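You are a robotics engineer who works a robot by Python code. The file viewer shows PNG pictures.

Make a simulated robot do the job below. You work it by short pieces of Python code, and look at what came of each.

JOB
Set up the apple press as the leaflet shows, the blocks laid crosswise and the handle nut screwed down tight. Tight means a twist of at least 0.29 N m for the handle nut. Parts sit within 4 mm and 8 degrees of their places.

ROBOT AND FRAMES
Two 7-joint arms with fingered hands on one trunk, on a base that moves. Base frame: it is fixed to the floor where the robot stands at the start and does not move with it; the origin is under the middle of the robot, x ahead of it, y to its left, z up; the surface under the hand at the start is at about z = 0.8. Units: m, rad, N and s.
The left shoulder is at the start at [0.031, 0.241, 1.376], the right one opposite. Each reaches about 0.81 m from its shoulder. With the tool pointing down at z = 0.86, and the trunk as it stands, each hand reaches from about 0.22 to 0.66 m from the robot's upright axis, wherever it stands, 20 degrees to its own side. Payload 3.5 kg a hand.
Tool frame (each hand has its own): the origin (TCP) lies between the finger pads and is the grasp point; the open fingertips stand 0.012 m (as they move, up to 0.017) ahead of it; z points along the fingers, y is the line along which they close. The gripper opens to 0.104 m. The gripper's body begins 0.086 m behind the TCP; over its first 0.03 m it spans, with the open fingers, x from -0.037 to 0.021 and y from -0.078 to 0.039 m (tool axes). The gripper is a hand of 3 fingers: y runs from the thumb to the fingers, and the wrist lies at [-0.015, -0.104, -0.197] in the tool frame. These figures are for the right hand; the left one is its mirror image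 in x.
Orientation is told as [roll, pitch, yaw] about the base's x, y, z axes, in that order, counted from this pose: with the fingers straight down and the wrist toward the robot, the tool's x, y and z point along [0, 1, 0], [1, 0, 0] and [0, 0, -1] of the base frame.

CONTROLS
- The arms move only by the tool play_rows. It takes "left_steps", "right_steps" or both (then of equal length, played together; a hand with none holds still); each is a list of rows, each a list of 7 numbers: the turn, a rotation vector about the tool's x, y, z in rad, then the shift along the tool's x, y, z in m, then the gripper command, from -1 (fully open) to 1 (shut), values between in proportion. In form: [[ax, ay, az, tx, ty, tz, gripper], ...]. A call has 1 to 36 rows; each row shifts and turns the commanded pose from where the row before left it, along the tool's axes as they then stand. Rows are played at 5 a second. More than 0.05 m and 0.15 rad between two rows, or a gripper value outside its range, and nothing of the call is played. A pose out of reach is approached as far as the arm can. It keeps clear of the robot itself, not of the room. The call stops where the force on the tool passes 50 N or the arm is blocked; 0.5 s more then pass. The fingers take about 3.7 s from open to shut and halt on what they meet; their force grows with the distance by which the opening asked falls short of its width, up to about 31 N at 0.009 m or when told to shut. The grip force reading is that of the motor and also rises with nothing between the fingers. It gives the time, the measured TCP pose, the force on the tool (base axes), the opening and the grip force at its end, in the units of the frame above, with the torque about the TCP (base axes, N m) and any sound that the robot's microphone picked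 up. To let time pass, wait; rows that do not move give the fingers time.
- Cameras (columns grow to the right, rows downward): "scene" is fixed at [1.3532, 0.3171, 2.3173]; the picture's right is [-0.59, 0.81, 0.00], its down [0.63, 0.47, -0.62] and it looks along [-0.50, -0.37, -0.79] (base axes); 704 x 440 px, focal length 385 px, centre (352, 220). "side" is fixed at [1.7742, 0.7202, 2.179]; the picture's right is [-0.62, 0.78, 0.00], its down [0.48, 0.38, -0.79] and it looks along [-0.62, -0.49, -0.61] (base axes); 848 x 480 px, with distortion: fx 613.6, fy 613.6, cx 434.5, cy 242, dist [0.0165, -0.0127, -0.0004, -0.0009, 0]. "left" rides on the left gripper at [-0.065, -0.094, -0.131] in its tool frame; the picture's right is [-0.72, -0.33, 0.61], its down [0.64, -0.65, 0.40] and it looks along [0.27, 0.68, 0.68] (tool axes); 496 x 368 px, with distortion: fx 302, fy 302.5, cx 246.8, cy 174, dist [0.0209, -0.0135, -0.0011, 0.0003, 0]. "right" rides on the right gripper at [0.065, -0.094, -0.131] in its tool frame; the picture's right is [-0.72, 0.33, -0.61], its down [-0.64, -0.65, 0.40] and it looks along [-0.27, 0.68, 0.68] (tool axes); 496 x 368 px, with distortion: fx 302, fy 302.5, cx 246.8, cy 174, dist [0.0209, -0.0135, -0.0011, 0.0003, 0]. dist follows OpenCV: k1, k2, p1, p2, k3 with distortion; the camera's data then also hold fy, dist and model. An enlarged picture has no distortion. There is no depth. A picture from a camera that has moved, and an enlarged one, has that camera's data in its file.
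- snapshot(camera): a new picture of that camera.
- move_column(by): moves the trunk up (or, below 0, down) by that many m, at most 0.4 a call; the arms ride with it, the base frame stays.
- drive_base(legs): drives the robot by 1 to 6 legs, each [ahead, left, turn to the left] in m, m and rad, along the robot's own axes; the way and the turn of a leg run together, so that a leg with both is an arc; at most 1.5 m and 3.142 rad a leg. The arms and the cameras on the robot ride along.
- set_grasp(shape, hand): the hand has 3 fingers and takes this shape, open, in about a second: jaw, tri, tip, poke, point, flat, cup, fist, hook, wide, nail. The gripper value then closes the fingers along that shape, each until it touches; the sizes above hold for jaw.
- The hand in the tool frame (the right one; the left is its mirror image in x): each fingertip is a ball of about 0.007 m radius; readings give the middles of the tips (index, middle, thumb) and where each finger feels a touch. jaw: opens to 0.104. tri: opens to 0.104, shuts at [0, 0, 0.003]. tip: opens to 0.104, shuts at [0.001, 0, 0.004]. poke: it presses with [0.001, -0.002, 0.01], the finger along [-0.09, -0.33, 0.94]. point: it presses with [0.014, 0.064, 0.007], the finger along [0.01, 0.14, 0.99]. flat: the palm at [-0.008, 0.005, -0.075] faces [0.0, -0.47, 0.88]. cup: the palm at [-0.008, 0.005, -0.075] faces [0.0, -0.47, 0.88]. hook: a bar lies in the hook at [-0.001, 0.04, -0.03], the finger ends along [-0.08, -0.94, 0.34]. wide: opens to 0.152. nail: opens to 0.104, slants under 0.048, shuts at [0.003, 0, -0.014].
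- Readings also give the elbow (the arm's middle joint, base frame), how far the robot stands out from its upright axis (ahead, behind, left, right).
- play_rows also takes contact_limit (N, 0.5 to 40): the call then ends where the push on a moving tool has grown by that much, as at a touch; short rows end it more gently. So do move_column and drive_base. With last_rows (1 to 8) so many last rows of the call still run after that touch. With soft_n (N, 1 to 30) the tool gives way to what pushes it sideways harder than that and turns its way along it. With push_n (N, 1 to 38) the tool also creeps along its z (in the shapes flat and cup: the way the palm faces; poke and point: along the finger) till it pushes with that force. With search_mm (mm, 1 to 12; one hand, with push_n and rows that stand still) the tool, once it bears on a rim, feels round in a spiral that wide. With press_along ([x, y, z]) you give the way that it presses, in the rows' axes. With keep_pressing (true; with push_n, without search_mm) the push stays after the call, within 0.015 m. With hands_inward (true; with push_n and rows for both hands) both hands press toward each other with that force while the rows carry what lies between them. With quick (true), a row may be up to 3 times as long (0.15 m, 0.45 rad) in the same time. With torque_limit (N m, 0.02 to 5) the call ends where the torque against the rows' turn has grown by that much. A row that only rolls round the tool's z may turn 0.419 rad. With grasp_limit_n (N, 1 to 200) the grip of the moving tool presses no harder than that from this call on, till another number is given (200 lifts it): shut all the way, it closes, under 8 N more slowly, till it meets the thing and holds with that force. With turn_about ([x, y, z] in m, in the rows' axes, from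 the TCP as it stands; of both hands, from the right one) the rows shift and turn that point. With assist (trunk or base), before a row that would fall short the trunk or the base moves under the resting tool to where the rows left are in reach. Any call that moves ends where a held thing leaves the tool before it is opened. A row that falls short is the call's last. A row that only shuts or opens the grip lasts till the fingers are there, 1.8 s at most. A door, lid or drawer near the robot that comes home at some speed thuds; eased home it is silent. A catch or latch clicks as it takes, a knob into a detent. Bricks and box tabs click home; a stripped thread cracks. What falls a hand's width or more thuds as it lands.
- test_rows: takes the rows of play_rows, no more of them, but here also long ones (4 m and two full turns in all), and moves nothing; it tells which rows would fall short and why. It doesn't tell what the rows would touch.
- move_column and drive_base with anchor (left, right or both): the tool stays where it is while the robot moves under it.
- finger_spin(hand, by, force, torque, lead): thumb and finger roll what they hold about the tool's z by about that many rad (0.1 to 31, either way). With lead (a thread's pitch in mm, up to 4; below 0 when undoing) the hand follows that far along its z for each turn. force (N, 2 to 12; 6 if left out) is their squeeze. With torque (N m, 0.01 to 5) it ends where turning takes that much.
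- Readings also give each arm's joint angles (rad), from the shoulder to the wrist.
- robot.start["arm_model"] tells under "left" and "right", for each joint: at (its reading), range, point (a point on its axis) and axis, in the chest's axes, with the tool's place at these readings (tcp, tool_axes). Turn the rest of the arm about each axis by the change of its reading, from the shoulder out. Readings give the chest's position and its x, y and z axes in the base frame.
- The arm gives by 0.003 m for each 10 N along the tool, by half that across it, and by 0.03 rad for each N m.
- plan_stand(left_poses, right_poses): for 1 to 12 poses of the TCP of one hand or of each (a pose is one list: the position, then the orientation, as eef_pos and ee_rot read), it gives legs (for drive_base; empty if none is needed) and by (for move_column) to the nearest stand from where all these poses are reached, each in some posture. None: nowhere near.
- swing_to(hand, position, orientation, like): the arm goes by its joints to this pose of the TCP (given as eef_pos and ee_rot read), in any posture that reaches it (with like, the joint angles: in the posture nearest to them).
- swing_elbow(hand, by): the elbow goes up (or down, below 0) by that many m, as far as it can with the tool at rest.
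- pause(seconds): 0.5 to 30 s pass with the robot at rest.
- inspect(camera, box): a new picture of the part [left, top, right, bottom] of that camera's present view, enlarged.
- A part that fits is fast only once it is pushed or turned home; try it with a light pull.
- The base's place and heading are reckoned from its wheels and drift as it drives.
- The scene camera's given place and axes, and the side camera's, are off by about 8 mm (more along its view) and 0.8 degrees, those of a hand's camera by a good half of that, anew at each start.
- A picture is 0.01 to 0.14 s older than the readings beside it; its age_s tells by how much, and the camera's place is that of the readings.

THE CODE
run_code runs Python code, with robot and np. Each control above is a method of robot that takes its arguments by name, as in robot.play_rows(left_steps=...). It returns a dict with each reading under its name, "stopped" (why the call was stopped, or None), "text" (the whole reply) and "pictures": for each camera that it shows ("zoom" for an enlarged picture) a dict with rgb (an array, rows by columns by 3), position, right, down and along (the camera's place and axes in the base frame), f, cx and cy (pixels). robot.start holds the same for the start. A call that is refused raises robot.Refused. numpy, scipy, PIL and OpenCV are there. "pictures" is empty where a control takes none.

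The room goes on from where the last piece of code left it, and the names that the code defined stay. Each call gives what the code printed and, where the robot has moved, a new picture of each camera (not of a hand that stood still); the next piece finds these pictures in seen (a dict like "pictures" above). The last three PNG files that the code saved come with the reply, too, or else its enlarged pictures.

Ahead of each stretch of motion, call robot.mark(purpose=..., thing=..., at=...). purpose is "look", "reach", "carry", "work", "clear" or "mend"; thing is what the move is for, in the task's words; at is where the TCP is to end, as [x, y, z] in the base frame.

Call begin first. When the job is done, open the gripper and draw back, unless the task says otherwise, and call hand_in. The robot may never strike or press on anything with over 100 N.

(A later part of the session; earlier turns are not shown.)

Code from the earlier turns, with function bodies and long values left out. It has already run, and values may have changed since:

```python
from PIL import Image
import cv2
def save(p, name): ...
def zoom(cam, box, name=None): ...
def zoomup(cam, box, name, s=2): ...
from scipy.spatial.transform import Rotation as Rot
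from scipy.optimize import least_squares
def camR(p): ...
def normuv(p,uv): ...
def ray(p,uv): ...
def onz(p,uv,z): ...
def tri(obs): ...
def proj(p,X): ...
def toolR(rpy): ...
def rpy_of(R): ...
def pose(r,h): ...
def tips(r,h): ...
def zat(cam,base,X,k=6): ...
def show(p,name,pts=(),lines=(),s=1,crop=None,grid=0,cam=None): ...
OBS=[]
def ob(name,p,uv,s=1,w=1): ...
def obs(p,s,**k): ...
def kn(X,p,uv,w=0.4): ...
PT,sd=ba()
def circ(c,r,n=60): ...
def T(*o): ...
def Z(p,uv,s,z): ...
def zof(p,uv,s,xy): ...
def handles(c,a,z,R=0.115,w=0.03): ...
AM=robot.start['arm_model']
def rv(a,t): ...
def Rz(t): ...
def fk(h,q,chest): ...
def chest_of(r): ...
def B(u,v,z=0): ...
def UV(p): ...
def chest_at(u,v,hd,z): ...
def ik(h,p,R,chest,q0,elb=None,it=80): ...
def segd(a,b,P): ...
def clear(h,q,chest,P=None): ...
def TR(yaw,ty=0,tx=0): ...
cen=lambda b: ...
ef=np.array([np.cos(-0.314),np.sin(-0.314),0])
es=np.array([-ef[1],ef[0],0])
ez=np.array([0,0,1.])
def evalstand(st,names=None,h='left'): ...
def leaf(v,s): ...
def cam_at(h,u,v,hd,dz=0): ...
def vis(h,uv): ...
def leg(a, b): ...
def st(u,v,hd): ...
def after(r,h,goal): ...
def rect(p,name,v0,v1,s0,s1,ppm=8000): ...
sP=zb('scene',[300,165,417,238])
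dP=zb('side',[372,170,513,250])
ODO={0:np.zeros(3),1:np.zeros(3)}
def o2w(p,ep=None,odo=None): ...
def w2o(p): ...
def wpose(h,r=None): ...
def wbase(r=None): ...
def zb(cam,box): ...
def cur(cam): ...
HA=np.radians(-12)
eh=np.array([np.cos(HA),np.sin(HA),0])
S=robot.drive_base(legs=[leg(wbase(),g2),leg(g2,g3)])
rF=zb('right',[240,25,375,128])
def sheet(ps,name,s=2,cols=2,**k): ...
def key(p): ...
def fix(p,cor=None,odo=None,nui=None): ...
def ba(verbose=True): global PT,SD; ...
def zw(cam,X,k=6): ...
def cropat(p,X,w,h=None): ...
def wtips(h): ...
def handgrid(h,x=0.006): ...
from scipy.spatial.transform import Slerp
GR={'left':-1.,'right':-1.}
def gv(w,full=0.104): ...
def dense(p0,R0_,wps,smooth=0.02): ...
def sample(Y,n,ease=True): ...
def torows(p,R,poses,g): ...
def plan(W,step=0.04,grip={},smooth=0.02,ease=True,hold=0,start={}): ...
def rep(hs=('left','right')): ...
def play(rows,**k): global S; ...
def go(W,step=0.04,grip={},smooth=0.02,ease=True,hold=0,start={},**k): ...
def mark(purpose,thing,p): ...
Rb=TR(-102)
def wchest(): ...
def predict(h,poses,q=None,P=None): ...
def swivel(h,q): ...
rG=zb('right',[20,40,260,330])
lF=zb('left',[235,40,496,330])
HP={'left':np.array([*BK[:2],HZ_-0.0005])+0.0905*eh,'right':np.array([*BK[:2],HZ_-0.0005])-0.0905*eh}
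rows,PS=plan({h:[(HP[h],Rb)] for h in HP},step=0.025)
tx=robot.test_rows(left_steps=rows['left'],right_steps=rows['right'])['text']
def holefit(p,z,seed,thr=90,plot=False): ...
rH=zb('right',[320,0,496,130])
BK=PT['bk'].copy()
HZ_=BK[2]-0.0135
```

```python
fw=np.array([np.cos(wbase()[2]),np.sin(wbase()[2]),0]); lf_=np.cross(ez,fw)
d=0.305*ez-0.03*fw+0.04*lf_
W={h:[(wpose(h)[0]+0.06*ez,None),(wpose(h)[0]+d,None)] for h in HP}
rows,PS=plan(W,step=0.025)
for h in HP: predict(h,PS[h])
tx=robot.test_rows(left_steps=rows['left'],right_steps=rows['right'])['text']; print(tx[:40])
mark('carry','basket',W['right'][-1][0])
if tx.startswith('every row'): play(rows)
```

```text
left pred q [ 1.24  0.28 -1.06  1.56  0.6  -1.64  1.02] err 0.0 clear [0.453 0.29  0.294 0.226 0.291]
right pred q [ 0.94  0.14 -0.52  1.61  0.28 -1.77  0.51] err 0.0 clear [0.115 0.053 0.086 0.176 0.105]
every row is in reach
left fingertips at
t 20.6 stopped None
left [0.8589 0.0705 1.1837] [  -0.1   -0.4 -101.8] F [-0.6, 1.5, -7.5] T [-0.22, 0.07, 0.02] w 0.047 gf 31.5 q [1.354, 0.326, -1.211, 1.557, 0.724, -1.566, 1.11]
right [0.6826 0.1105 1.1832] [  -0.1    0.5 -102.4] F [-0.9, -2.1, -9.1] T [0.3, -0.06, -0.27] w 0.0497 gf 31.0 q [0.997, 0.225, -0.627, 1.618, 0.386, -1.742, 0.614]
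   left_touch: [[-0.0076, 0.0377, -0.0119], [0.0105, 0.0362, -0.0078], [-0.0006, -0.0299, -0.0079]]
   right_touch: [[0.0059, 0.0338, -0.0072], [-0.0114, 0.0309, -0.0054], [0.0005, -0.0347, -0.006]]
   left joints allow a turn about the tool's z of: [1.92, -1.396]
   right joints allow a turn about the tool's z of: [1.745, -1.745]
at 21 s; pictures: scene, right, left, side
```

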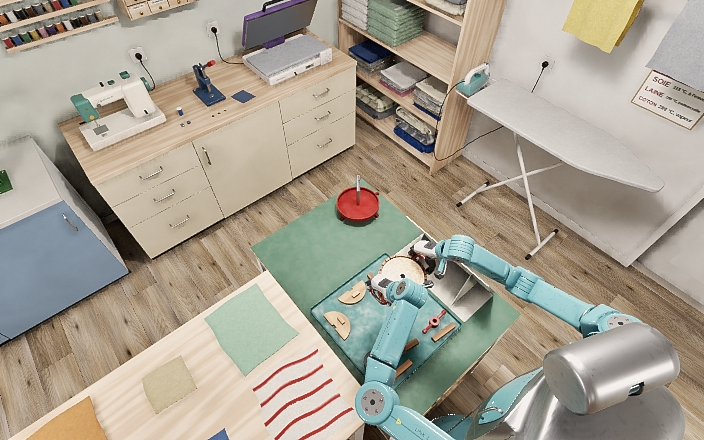

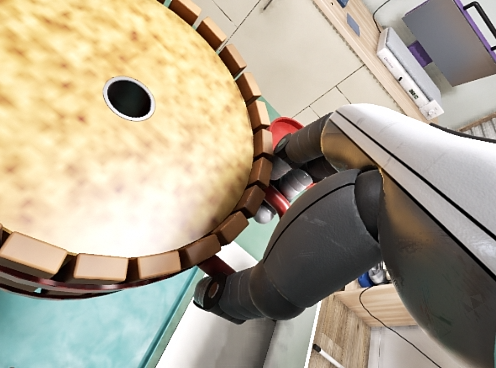

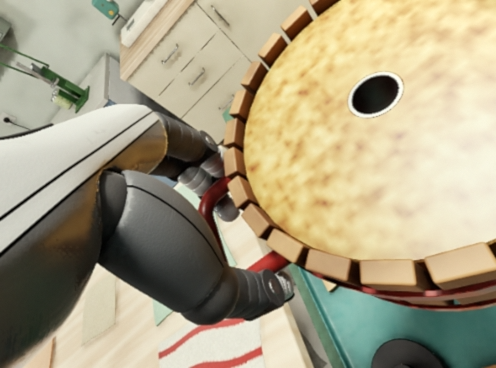

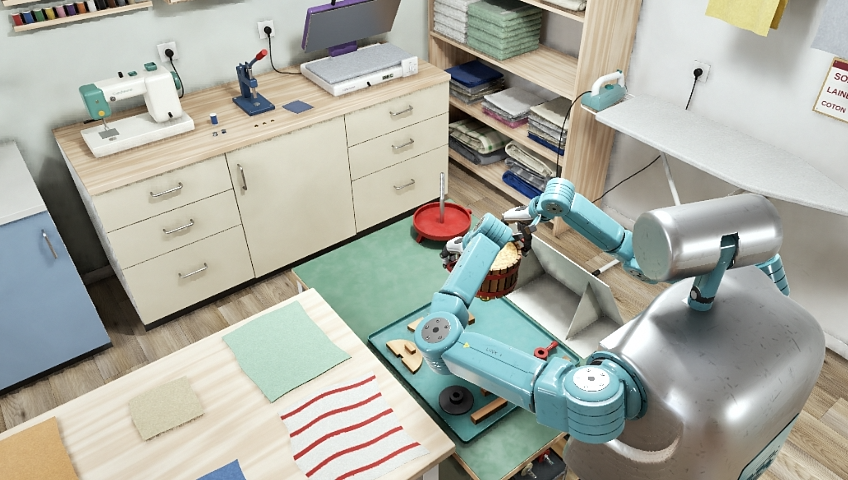

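```python
SP=np.array([*PT['st'][:2],0]); print(UV(SP))
def simseq(stand,seq,q0,h='left'):
    ch=chest_at(*stand); q=np.array(q0); print('stand',stand,UV(fk(h,q,ch)[2][1]))
    for n,wps in seq:
        p,R=fk(h,q,ch)[:2]; Y,L=dense(p,R,wps); cl=[];em=0;Q=[]
        for p,R in sample(Y,int(L/0.04)+2): q,e,pts=ik(h,p,R,ch,q,it=25); cl.append(clear(h,q,ch)); em=max(em,e);Q.append(q)
        Q=np.array(Q); rg=np.array(AM[h]['range']); m=np.minimum(Q-rg[:,0],rg[:,1]-Q).min(0)
        print(f'{n:5s} e={em:.3f} q={q.round(1)} sw={swivel(h,q):.0f} cl={np.min(cl,0).round(2)} lim=j{m.argmin()+1}:{m.min():.2f} dq={np.abs(np.diff(Q,axis=0)).max():.2f}')
    return q
def mid(Ra,Rb_,f=0.5): return Slerp([0,1],Rot.from_matrix([Ra,Rb_]))(f).as_matrix()
def trip(n,p,R,p2,R2,Rprev,pprev):
    p=np.array(p); via=B(0.64,-0.08,1.03)
    return [(n,[(pprev+[0,0,max(0.02,1.08-pprev[2])],Rprev),(via,mid(Rprev,R)),(p+0.1*ez,R),(p,R)]),('>',[(p+0.1*ez,R),(via,mid(R,R2)),(np.array([*p2[:2],1.09]),R2),(p2,R2)])]
def build(items):
    seq=[];Rp=TR(-74);pp=B(0.55,-0.15,1.1)
    for n,p,R,p2,R2 in items: seq+=trip(n,p,R,p2,R2,Rp,pp); Rp,pp=R2,p2
    return seq
c2=lambda b:[*cen(b)[:2],0.818]
items=[('h1',[0.755,-0.1035,0.832],TR(-13.6,-8),SP+0.0385*ef+0.962*ez,TR(-108,-8)),
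('h2',[0.884,-0.085,0.832],TR(-103.5,20),SP-0.0385*ef+0.962*ez,TR(-108,20)),
('b1',[0.656,-0.064,0.818],TR(-110,15),SP-0.031*es+0.962*ez,TR(-18,15)),
('b2',c2('b2'),TR(-23.5,-6),SP+0.031*es+0.962*ez,TR(-18,-6)),
('b3',c2('b3'),TR(-16.5,10),SP-0.031*ef+0.982*ez,TR(-108,10)),
('b4',c2('b4'),TR(-199.5,-6),SP+0.031*ef+0.982*ez,TR(-108,-6)),
('pl',[*PT['pl'][:2],0.825],TR(-10),SP+1.01*ez,TR(-80)),
('wa',[*PT['wa'][:2],0.81],TR(-140),SP+1.02*ez,TR(-110)),
('nut',[*PT['nut'][:2],0.825],TR(-130),SP+1.07*ez,TR(-40))]
for stand in [(0.08,0.11,-60,1.25),(0.08,0.12,-52,1.23)]:
    ch=chest_at(*stand); q,e,pts=ik('left',B(0.55,-0.15,1.1),TR(-74),ch,[1.3,0.6,-1.3,1.5,0.8,-1.2,1.1],elb=B(0.8,0.2,1.35)); print(q,swivel('left',q))
    simseq(stand,build(items),q)
```

```text
[ 0.4385 -0.279   0.    ]
[ 2.0138  1.1378 -1.8847  2.1224  1.1884 -1.1869  1.0773] 96.0
stand (0.08, 0.11, -60, 1.25) [0.303  0.2047 1.2494]
h1    e=0.000 q=[ 1.6  1.5 -2.4  1.7  0.4 -0.8  2.2] sw=124 cl=[0.12 0.13 0.14 0.13 0.17] lim=j3:0.20 dq=0.17
>     e=0.000 q=[ 1.6  0.7 -1.9  1.5  1.5 -0.6  0.3] sw=106 cl=[0.12 0.14 0.16 0.12 0.18] lim=j3:0.22 dq=0.20
h2    e=0.005 q=[ 0.7  1.3 -1.3  0.6  2.8 -0.7 -2. ] sw=119 cl=[0.08 0.12 0.18 0.11 0.18] lim=j5:0.02 dq=0.71
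>     e=0.000 q=[ 1.1  0.5 -1.3  1.9  0.5 -1.4  0.6] sw=69 cl=[0.03 0.03 0.14 0.07 0.16] lim=j5:0.05 dq=0.29
b1    e=0.000 q=[ 0.9  1.6 -1.8  1.8  1.5  0.1 -0.6] sw=133 cl=[0.04 0.04 0.13 0.07 0.13] lim=j4:0.36 dq=0.28
>     e=0.001 q=[ 1.5 -0.1 -1.7  0.8  1.  -1.8  1.8] sw=96 cl=[0.11 0.11 0.12 0.04 0.14] lim=j6:0.02 dq=0.55
b2    e=0.000 q=[ 1.7  2.1 -2.5  1.4  1.7 -0.1  0.1] sw=127 cl=[0.1  0.07 0.13 0.11 0.17] lim=j6:0.02 dq=0.40
>     e=0.000 q=[ 1.5  0.4 -1.8  1.7  0.9 -1.8  2.4] sw=96 cl=[0.11 0.08 0.13 0.11 0.16] lim=j6:0.10 dq=0.50
b3    e=0.044 q=[ 2.   2.  -2.5  1.1  1.  -0.3  0.7] sw=118 cl=[0.09 0.09 0.14 0.13 0.17] lim=j3:0.02 dq=0.22
>     e=0.000 q=[ 1.6  0.6 -1.7  1.9  0.9 -1.   0.8] sw=96 cl=[0.09 0.1  0.14 0.09 0.17] lim=j3:0.14 dq=0.25
b4    e=0.000 q=[ 1.5  1.9 -2.5  1.3  2.  -1.3 -2.9] sw=140 cl=[0.12 0.11 0.1  0.12 0.09] lim=j3:0.08 dq=0.31
>     e=0.000 q=[ 1.6  0.7 -1.9  1.6  1.4 -0.7  0.4] sw=103 cl=[0.12 0.11 0.11 0.17 0.09] lim=j7:0.12 dq=0.27
pl    e=0.000 q=[ 1.4  1.5 -2.5  1.   1.8 -0.1  0.8] sw=154 cl=[0.1  0.1  0.16 0.12 0.18] lim=j3:0.02 dq=0.50
>     e=0.000 q=[ 1.6  0.6 -1.7  1.8  0.9 -1.2  1.3] sw=97 cl=[0.12 0.14 0.15 0.12 0.17] lim=j3:0.09 dq=0.23
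wa    e=0.000 q=[ 1.4  1.5 -2.2  1.8  2.4 -0.4 -1.7] sw=128 cl=[0.12 0.11 0.06 0.07 0.03] lim=j3:0.32 dq=0.28
>     e=0.000 q=[ 1.7  0.7 -1.9  1.8  1.3 -0.8  0.6] sw=102 cl=[0.12 0.11 0.06 0.07 0.04] lim=j3:0.34 dq=0.20
nut   e=0.000 q=[ 1.9  2.4 -2.3  1.3  2.1 -1.3 -2.1] sw=102 cl=[0.05 0.02 0.1  0.09 0.07] lim=j2:0.15 dq=0.18
>     e=0.000 q=[ 1.6  0.4 -1.6  1.7  1.  -1.8  1.8] sw=91 cl=[0.06 0.03 0.1  0.08 0.08] lim=j2:0.15 dq=0.26
[ 1.9592  0.8844 -1.7938  1.9322  1.2674 -1.156   1.0031] 98.3
stand (0.08, 0.12, -52, 1.23) [0.2877 0.2448 1.2294]
h1    e=0.000 q=[ 1.5  1.3 -2.1  1.7  0.6 -0.8  2. ] sw=116 cl=[0.09 0.12 0.14 0.13 0.17] lim=j3:0.45 dq=0.11
>     e=0.000 q=[ 1.6  0.5 -1.8  1.3  1.7 -0.7  0.1] sw=101 cl=[0.1  0.12 0.16 0.12 0.18] lim=j3:0.46 dq=0.16
h2    e=0.000 q=[ 1.1  1.1 -1.6  0.5  2.7 -0.7 -1.9] sw=116 cl=[0.06 0.1  0.18 0.11 0.18] lim=j5:0.12 dq=0.21
>     e=0.000 q=[ 1.7  0.3 -1.9  1.7  0.8 -1.   0.9] sw=106 cl=[0.07 0.11 0.14 0.07 0.16] lim=j5:0.17 dq=0.25
b1    e=0.000 q=[ 1.6  1.5 -2.3  1.8  1.4 -0.1 -0.5] sw=121 cl=[0.1  0.1  0.13 0.07 0.13] lim=j3:0.26 dq=0.16
>     e=0.076 q=[ 1.5 -0.4 -1.8  0.2  1.  -1.7  1.5] sw=99 cl=[0.1  0.1  0.12 0.04 0.14] lim=j2:0.02 dq=0.46
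b2    e=0.027 q=[ 1.6  1.9 -2.4  1.5  1.1 -0.2  0.8] sw=125 cl=[0.09 0.06 0.13 0.11 0.17] lim=j2:0.02 dq=0.40
>     e=0.000 q=[ 1.5  0.2 -1.7  1.5  0.9 -1.8  2.2] sw=91 cl=[0.08 0.07 0.13 0.11 0.16] lim=j6:0.09 dq=0.23
b3    e=0.000 q=[ 1.4  1.6 -2.3  1.2  0.9 -0.3  1.2] sw=137 cl=[0.09 0.09 0.14 0.13 0.17] lim=j6:0.09 dq=0.17
>     e=0.000 q=[ 1.5  0.4 -1.6  1.7  1.  -1.   0.7] sw=92 cl=[0.1  0.1  0.14 0.09 0.17] lim=j3:0.34 dq=0.21
b4    e=0.000 q=[ 1.1  1.7 -2.   1.4  2.  -1.3 -2.8] sw=136 cl=[0.1  0.11 0.1  0.12 0.09] lim=j7:0.18 dq=0.27
>     e=0.000 q=[ 1.6  0.5 -1.7  1.4  1.5 -0.8  0.2] sw=96 cl=[0.1  0.11 0.11 0.17 0.09] lim=j7:0.21 dq=0.24
pl    e=0.000 q=[ 1.5  1.4 -2.3  1.   1.4 -0.3  1. ] sw=137 cl=[0.09 0.11 0.16 0.12 0.18] lim=j3:0.22 dq=0.17
>     e=0.000 q=[ 1.7  0.4 -1.8  1.6  1.1 -1.1  1.2] sw=105 cl=[0.1  0.11 0.15 0.12 0.17] lim=j3:0.24 dq=0.18
wa    e=0.000 q=[ 1.3  1.4 -2.   1.8  2.2 -0.6 -1.5] sw=117 cl=[0.09 0.1  0.06 0.07 0.03] lim=j4:0.53 dq=0.26
>     e=0.000 q=[ 1.8  0.4 -1.9  1.5  1.5 -0.7  0.4] sw=109 cl=[0.09 0.1  0.06 0.07 0.04] lim=j4:0.54 dq=0.17
nut   e=0.000 q=[ 1.9  2.1 -2.4  1.5  2.2 -1.2 -2. ] sw=107 cl=[0.07 0.04 0.1  0.09 0.07] lim=j3:0.21 dq=0.16
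>     e=0.000 q=[ 1.7  0.2 -1.6  1.5  1.1 -1.7  1.7] sw=97 cl=[0.08 0.04 0.1  0.08 0.08] lim=j3:0.29 dq=0.25
at 21 s; pictures: none, as the robot has not moved
```

```python
gA=st(-0.035,-0.02,-28); ch=chest_at(-0.035,-0.02,-28,1.376)
for h,sg in(('left',1),('right',-1)):
    q=S[h+'_joint angles']
    for z in(1.183,1.05,0.913):
        q,e,pts=ik(h,SP+sg*0.0905*es+z*ez,TR(-18),ch,q); print(h,z,q.round(2),round(e,4),clear(h,q,ch).round(2))
g2=st(0.19,0.89,-68); g1=st(-0.04,0.50,-45)
mark('carry','basket',SP-0.09*es+1.183*ez)
S=robot.drive_base(legs=[leg(wbase(),g2),leg(g2,g1),leg(g1,gA)])
ODO[3]=ODO[2].copy(); EP=3
print(gA,wbase()); rep()
```

```text
left 1.183 [ 1.32  0.3  -1.21  1.74  0.66 -1.94  1.54] 0.0 [0.19 0.2  0.25 0.36 0.21]
left 1.05 [ 1.11  0.31 -1.37  1.64  0.46 -1.69  1.62] 0.0 [0.14 0.14 0.18 0.29 0.18]
left 0.913 [ 0.93  0.22 -1.49  1.31  0.29 -1.37  1.7 ] 0.0 [0.12 0.1  0.17 0.26 0.18]
right 1.183 [ 1.05  0.22 -0.63  1.48  0.62 -1.56  0.25] 0.0 [0.55 0.48 0.42 0.39 0.38]
right 1.05 [ 0.83  0.23 -0.69  1.38  0.52 -1.25  0.21] 0.0 [0.53 0.42 0.37 0.33 0.36]
right 0.913 [ 0.73  0.14 -0.74  0.99  0.48 -0.85  0.11] 0.0 [0.5  0.38 0.37 0.31 0.37]
[-0.0388 -0.0109 -0.7348] [-0.0244 -0.0049 -0.7203]
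t 29.4 stopped None
left [ 0.4464 -0.326   1.1828] [  0.1  -0.3 -39.6] F [-3.1, 0.1, -9.1] T [-0.18, -0.19, -0.04] w 0.0462 gf 30.9 q [1.354, 0.326, -1.211, 1.557, 0.726, -1.566, 1.107]
right [ 0.3282 -0.4647  1.1829] [ -0.    0.6 -40.1] F [3.1, -0.9, -7.8] T [0.24, 0.21, -0.38] w 0.0497 gf 31.1 q [0.997, 0.223, -0.627, 1.618, 0.384, -1.744, 0.616]
   left_touch: [[-0.0068, 0.0382, -0.0124], [0.0112, 0.039, -0.0107], [-0.001, -0.0306, -0.0075]]
   right_touch: [[0.0073, 0.0338, -0.0086], [-0.0117, 0.0309, -0.0056], [0.0003, -0.034, -0.0057]]
at 29 s; pictures: scene, right, left, side
```

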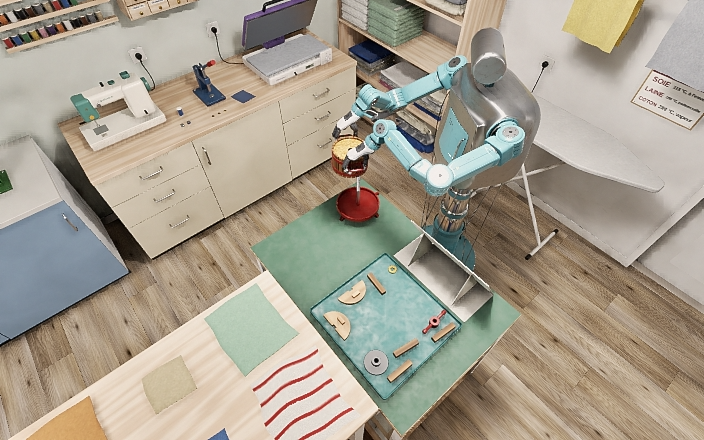

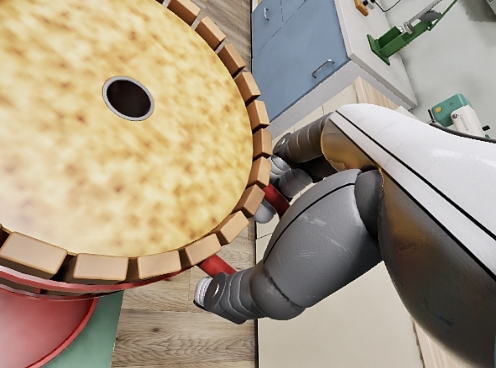

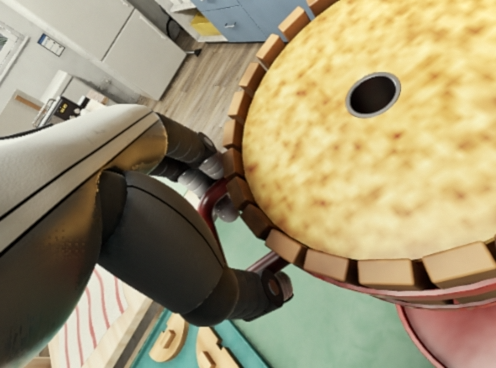

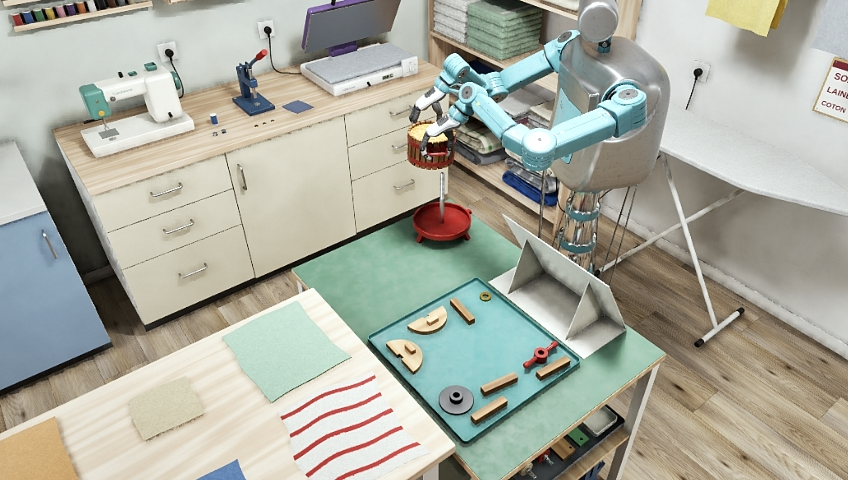

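```python
bc=(wpose('left')[0]+wpose('right')[0])/2+0.022*ez
hp={h:zw(h,bc,4) for h in HP}; uvs={h:holefit(hp[h],bc[2],bc,75) for h in HP}
for h in HP: print(uvs[h][:3])
bc,e=tri([(fix(hp[h]),uvs[h][3]) for h in HP]); print(bc,e)
sC=zw('scene',bc-0.09*ez); dC=zw('side',bc-0.09*ez)
L=[circ(bc,0.0095),circ(bc+0.007*ez,0.078),circ(bc-0.09*ez,0.078),[PT['sb'],PT['st']]]
show(sC,'z1.png',s=2.5,cam=fix(sC),lines=L,crop=cropat(sC,bc-0.08*ez,170,170)); show(dC,'z2.png',s=2,cam=fix(dC),lines=L,crop=cropat(dC,bc-0.08*ez,210,210))
rI=zb('right',[0,268,135,368]); lI=zb('left',[361,268,496,368]); lJ=zb('left',[135,278,256,368])
sheet([rI,lI,lJ],'z3.png',s=1.5,lines=[circ(SP+0.862*ez,0.105),circ(SP+0.862*ez,0.100)],pts=[PT[n] for n in('h1a','h1b','h1n','h1m','h2a','h2b')])
```

```text
(array([ 0.3881, -0.4   ,  1.2049]), np.float64(0.009927598487559216), np.float64(0.00013257319997894037))
(array([ 0.3879, -0.4005,  1.2049]), np.float64(0.009940262150430318), np.float64(0.0001361726128789678))
[ 0.3888 -0.401   1.2036] [0.0, 0.0]
at 29 s; pictures: z1.png, z2.png, z3.png
```

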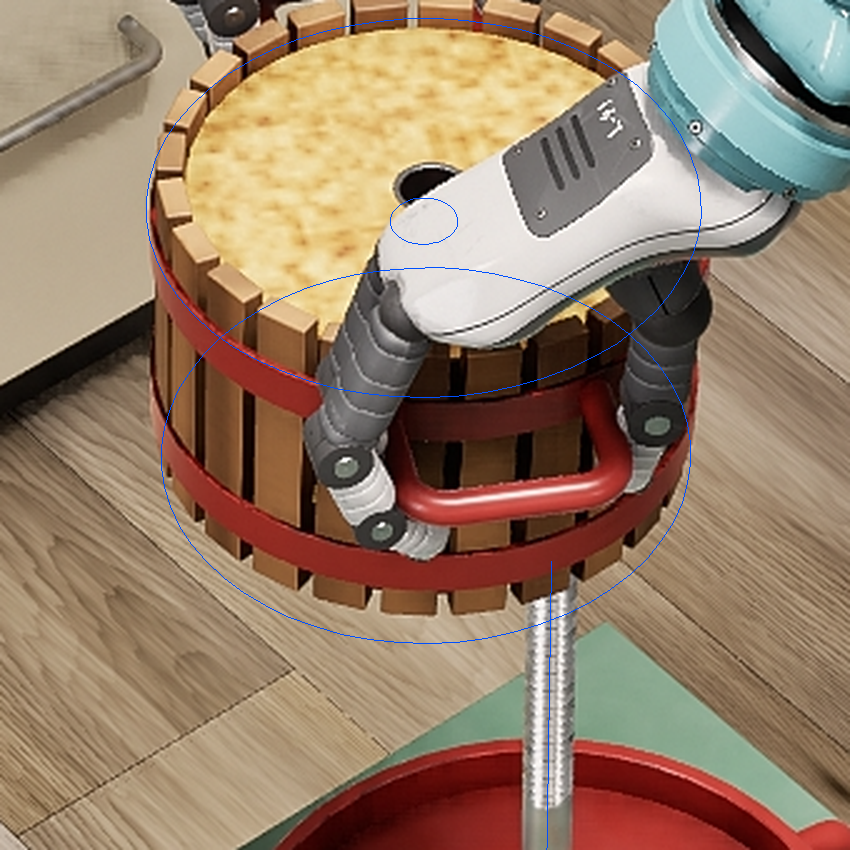

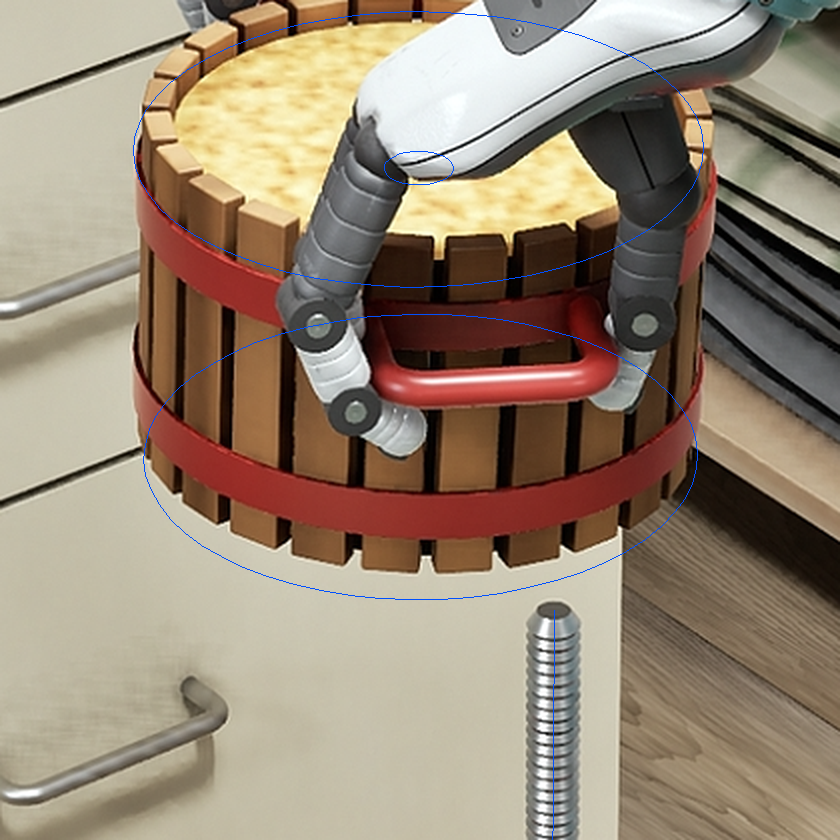

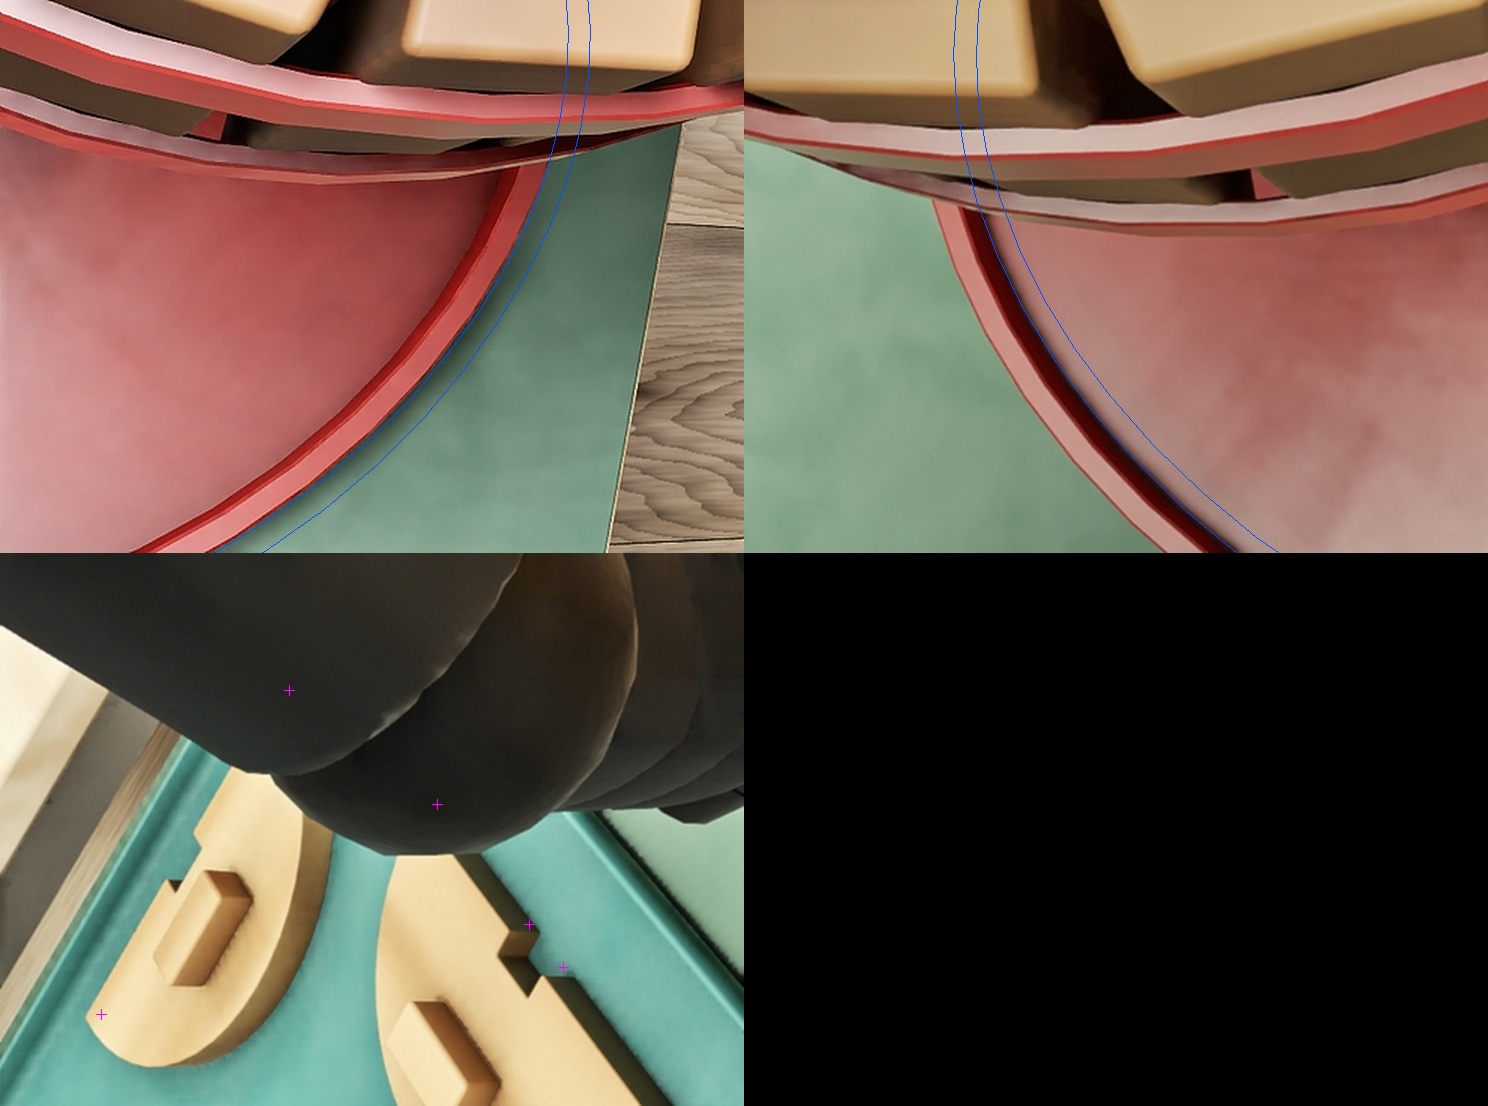

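```python
from scipy.ndimage import map_coordinates, gaussian_filter
def samp(p,q,X,ch=None):
    uv=proj(q,X.reshape(-1,3))-0.5; im=p['rgb'].astype(float)
    out=np.stack([map_coordinates(im[:,:,k],[uv[:,1],uv[:,0]],order=1,cval=np.nan) for k in range(3)],-1)
    return out.reshape(X.shape[:-1]+(3,))
def ortho(p,c,R,half=0.068,res=0.0004,q=None):
    g=np.arange(-half,half+1e-9,res); xx,yy=np.meshgrid(g,-g); X=c+xx[...,None]*R[:,0]+yy[...,None]*R[:,1]
    return samp(p,q or fix(p),X)
def hp_(o):
    b=o[...,2]-0.5*o[...,0]; m=np.isfinite(b); b=np.where(m,b,np.nanmean(b)); return (gaussian_filter(b,1.2)-gaussian_filter(b,8)).astype(np.float32),m
REF={'right':hp_(ortho(rG,BK,Rz(HA))),'left':hp_(ortho(lF,BK,Rz(HA)))}
def basketpose(c,R):
    pics={h:zb(h,[0,0,280,290] if h=='right' else [216,0,496,290]) for h in HP}
    hz={h:zw(h,c,4) for h in HP}
    for it in range(3):
        M=[]
        for h in HP:
            a,ma=REF[h]; b,mb=hp_(ortho(pics[h],c,R)); q=fix(pics[h]); k=20; sr=14
            for i in range(40,301,22):
                for j in range(40,301,22):
                    x,y=(j-170)*0.0004,-(i-170)*0.0004
                    if not 0.024<np.hypot(x,y)<0.054 or not ma[i-k:i+k+1,j-k:j+k+1].all() or not mb[i-k-4:i+k+5,j-k-4:j+k+5].all(): continue
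                    r=cv2.matchTemplate(b[i-k-sr:i+k+sr+1,j-k-sr:j+k+sr+1],a[i-k:i+k+1,j-k:j+k+1],cv2.TM_CCOEFF_NORMED); v,u=np.unravel_index(r.argmax(),r.shape)
                    if r.max()<0.7 or not(0<u<2*sr and 0<v<2*sr): continue
                    du=u-sr+0.5*(r[v,u-1]-r[v,u+1])/(r[v,u-1]-2*r[v,u]+r[v,u+1]); dv=v-sr+0.5*(r[v-1,u]-r[v+1,u])/(r[v-1,u]-2*r[v,u]+r[v+1,u])
                    M.append((h,q,np.array([x,y,0]),proj(q,c+R@np.array([x+du*0.0004,y-dv*0.0004,0]))[0]))
        def res(x):
            R2=Rot.from_rotvec(x[:3]).as_matrix()@R
            return np.r_[np.concatenate([proj(q,c+x[3:6]+(x[6:9] if h=='left' else -x[6:9])+R2@X)[0]-uv for h,q,X,uv in M]),x[6:9]/0.002]
        s=least_squares(res,np.zeros(9),loss='soft_l1',f_scale=0.5); R=Rot.from_rotvec(s.x[:3]).as_matrix()@R; c=c+s.x[3:6]
    print('n',len(M),'rms',s.fun.std().round(2),'split',s.x[6:9],'c',c,'axis',R[:,2],'yaw',np.degrees(np.arctan2(R[1,0],R[0,0])).round(2))
    return c,R
bc,bR=basketpose(bc,Rz(np.radians(50)))
L=[circ([0,0,0],0.0095)@bR.T+bc,circ([0,0,0.007],0.078)@bR.T+bc,circ([0,0,-0.09],0.078)@bR.T+bc]
show(dC,'z2.png',s=2,cam=fix(dC),lines=L,crop=cropat(dC,bc-0.08*ez,210,210))
```

```text
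n 135 rms 0.2 split [0.0004 0.0007 0.0004] c [ 0.3856 -0.3981  1.2084] axis [-0.043   0.0219  0.9988] yaw 49.45
at 29 s; pictures: z2.png
```

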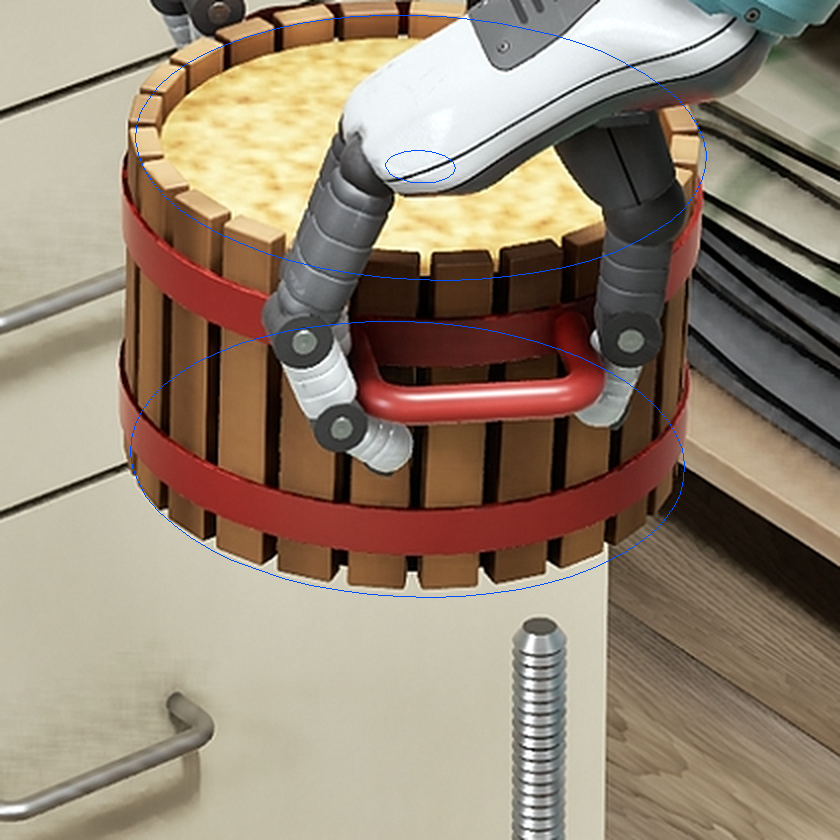

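```python
def edges(p,q,X,T_,rng=6,minG=6):
    uv=proj(q,X); t=proj(q,X+1e-4*T_)-uv; t/=np.linalg.norm(t,axis=1)[:,None]+1e-12; n=np.stack([-t[:,1],t[:,0]],1)
    if '_g' not in p: p['_g']=gaussian_filter(p['rgb'].astype(float),(0.8,0.8,0))
    s=np.arange(-rng-1,rng+1.01,0.25); pr=0
    for a in(-1.5,0,1.5):
        W=uv[:,None]+s[None,:,None]*n[:,None]+a*t[:,None]-0.5
        pr=pr+np.stack([map_coordinates(p['_g'][:,:,k],[W[...,1],W[...,0]],order=1,cval=np.nan) for k in range(3)],-1)/3
    g=np.linalg.norm(pr[:,6:]-pr[:,:-6],axis=2)/1.5; s=s[3:-3]; ok=np.isfinite(g).all(1); g=np.nan_to_num(g)
    k=(g*np.exp(-0.5*(s/(1.2*rng))**2)).argmax(1); ok&=(g[np.arange(len(k)),k]>minG)&(k>0)&(k<len(s)-1)
    return uv+s[k][:,None]*n,n,ok
def efit(model,x0,rngs=(8,4,2),prior=None,extra=None,minG=6,quiet=False):
    # model(x)-> list of (pic,cam,X,T)
    x=np.array(x0,float); x00=x.copy()
    for rg in rngs:
        E=[edges(p,q,X,T_,rg,minG) for p,q,X,T_ in model(x)]
        def res(y):
            r=[(((proj(q,X)-e[0])*e[1]).sum(1))[e[2]] for (p,q,X,T_),e in zip(model(y),E)]
            if prior is not None: r.append((y-x00)/np.array(prior))
            if extra: r.append(extra(y))
            return np.concatenate(r)
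        s=least_squares(res,x,loss='cauchy',f_scale=max(0.5,rg/4),x_scale=0.001); x=s.x
    if not quiet: print('efit n',sum(e[2].sum() for e in E),'med',np.median(np.abs(s.fun)).round(2),x)
    return x
def arc(c,r,a0=0,a1=360,n=80):
    t=np.radians(np.linspace(a0,a1,n)); return np.array(c)+np.stack([r*np.cos(t),r*np.sin(t),0*t],1),np.stack([-np.sin(t),np.cos(t),0*t],1)
def fararc(q,c,r,half=80,near=False,n=60):
    d=np.array(c)-q['position']; a=np.degrees(np.arctan2(d[1],d[0]))+180*near; return arc(c,r,a-half,a+half,n)
def m_rim(x): return [(p,fix(p),*fararc(fix(p),x[:3],x[3],95)) for p in(rF,rH,sP,dP)]
RIM=efit(m_rim,[*SP[:2],0.862,0.105]); print(SP)
obs(lJ,1.5,h2b=(85,1017-553),h1m=(510,930-553),h1n=(543,976-553))
def ptres(y,ep): return np.concatenate([(proj(fix(p,odo={ep:y}),PT[n])[0]-uv)*w for n,p,uv,w in OBS if p.get('ep')==ep])
def m_odo(y): return [(p,fix(p,odo={3:y}),*arc(RIM[:3],RIM[3],*a,40)) for p,a in((rI,(190,235)),(lI,(45,80)))]
y=least_squares(lambda y:np.r_[ptres(y,3),(y[2]-ODO[3][2])/0.01],ODO[3]).x; print(ODO[3],y); ODO[3]=y
sheet([rI,lI],'z3.png',s=1.5,lines=[m[2] for m in m_odo(y)])
# top views of the press for its yaw
ims=[ortho(p,SP+z*ez,np.eye(3),half=0.16,res=0.0005) for p,z in((sP,0.803),(dP,0.803),(rF,0.803))]
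Image.fromarray(np.nan_to_num(np.hstack(ims)).astype(np.uint8)).save('z1.png')
```

```text
efit n 230 med 0.28 [ 0.3571 -0.3779  0.8611  0.1059]
[ 0.3573 -0.3775  0.    ]
[ 0.0239 -0.0075  0.0207] [ 0.0164 -0.0157  0.0245]
at 29 s; pictures: z3.png, z1.png
```

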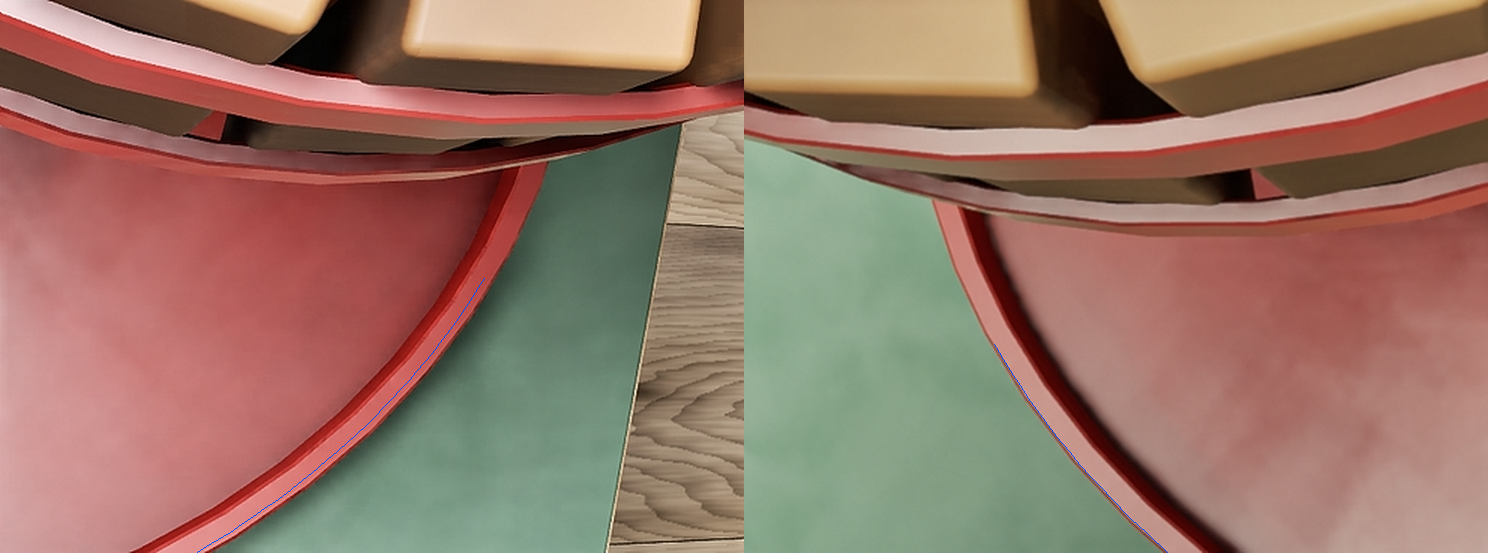

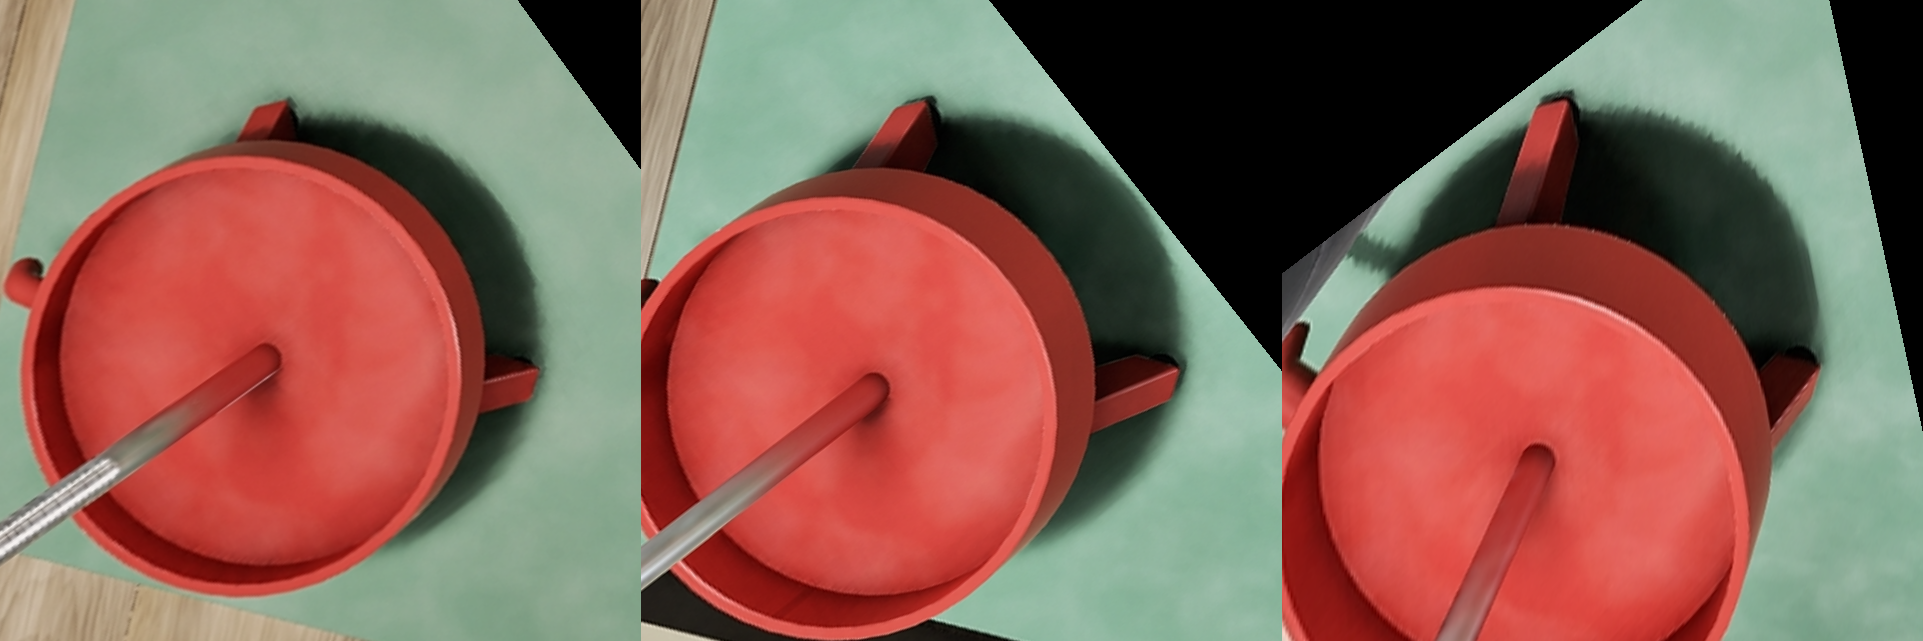

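```python
ODO[3]=efit(m_odo,ODO[3],extra=lambda y:np.r_[ptres(y,3),(y[2]-0.0245)/0.004])
PHI=np.radians(-17.2); ef=np.array([np.cos(PHI),np.sin(PHI),0]); es=np.cross(ez,ef); SP=np.array([*RIM[:2],0]); ZT=PT['st'][2]; ZB=PT['sb'][2]; print(ZT,ZB)
bc,bR=basketpose((wpose('left')[0]+wpose('right')[0])/2+[-0.002,-0.003,0.0255],bR)
L=[circ([0,0,0],0.0095)@bR.T+bc,circ([0,0,0.007],0.078)@bR.T+bc,circ([0,0,-0.09],0.078)@bR.T+bc]
show(sC,'z1.png',s=2.5,cam=fix(sC),lines=L,crop=cropat(sC,bc-0.08*ez,170,170))
def rigid(c0,R0_,c1,R1,n,ease=True):
    Y,L=dense(c0,R0_,[(c1,R1)]); O=sample(Y,n,ease); rows={};PS={}
    for h in HP:
        p,R=wpose(h); PS[h]=[(c+Q@R0_.T@(p-c0),Q@R0_.T@R) for c,Q in O]; rows[h]=torows(p,R,PS[h],[GR[h]]*n)
    return rows,PS
RBK=Rz(PHI+np.pi/2)
rows,PS=rigid(bc,bR,SP+(ZT+0.091+0.014)*ez,RBK,10)
for h in HP: predict(h,PS[h])
tx=robot.test_rows(left_steps=rows['left'],right_steps=rows['right'])['text']; print(tx[:200])
if tx.startswith('every row'):
    mark('carry','basket',PS['right'][-1][0]); play(rows)
```

```text
efit n 45 med 0.6 [ 0.017  -0.0178  0.0274]
1.0550263713915682 0.8444290952958594
n 135 rms 0.19 split [0.0004 0.0007 0.0004] c [ 0.3813 -0.406   1.2084] axis [-0.0433  0.0216  0.9988] yaw 49.83
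left pred q [ 1.22  0.28 -1.25  1.75  0.61 -1.91  1.62] err 0.0 clear [0.161 0.166 0.217 0.326 0.191]
right pred q [ 0.95  0.27 -0.64  1.53  0.61 -1.54  0.24] err 0.0 clear [0.528 0.456 0.394 0.368 0.369]
every row is in reach
left fingertips at the last pose, as now bent (base frame): [[0.388, -0.294, 1.13], [0.388, -0.278, 1.13], [0.328, -0.27, 1.134]]
right fingertips at the last pose, as now bent (
t 32.3 stopped None
left [ 0.383  -0.287   1.1349] [ -0.5   2.3 -16.2] F [-1.3, -0.7, -7.6] T [0.0, -0.06, 0.01] w 0.0462 gf 31.1 q [1.211, 0.276, -1.239, 1.758, 0.597, -1.92, 1.613]
right [ 0.3302 -0.4598  1.1367] [ -0.5   3.7 -17.1] F [1.0, 0.7, -7.7] T [0.07, 0.07, -0.22] w 0.0476 gf 30.8 q [0.946, 0.258, -0.635, 1.525, 0.602, -1.552, 0.248]
   left_touch: [[-0.0066, 0.0379, -0.0119], [0.0112, 0.0373, -0.011], [-0.0011, -0.0295, -0.0089]]
   right_touch: [[0.0072, 0.0338, -0.0096], [-0.0105, 0.0319, -0.0072], [0.0003, -0.0341, -0.0059]]
   left joints allow a turn about the tool's z of: [3.142, -1.745]
   right joints allow a turn about the tool's z of: [1.047, -1.396]
at 32 s; pictures: scene, right, left, side, z1.png
```

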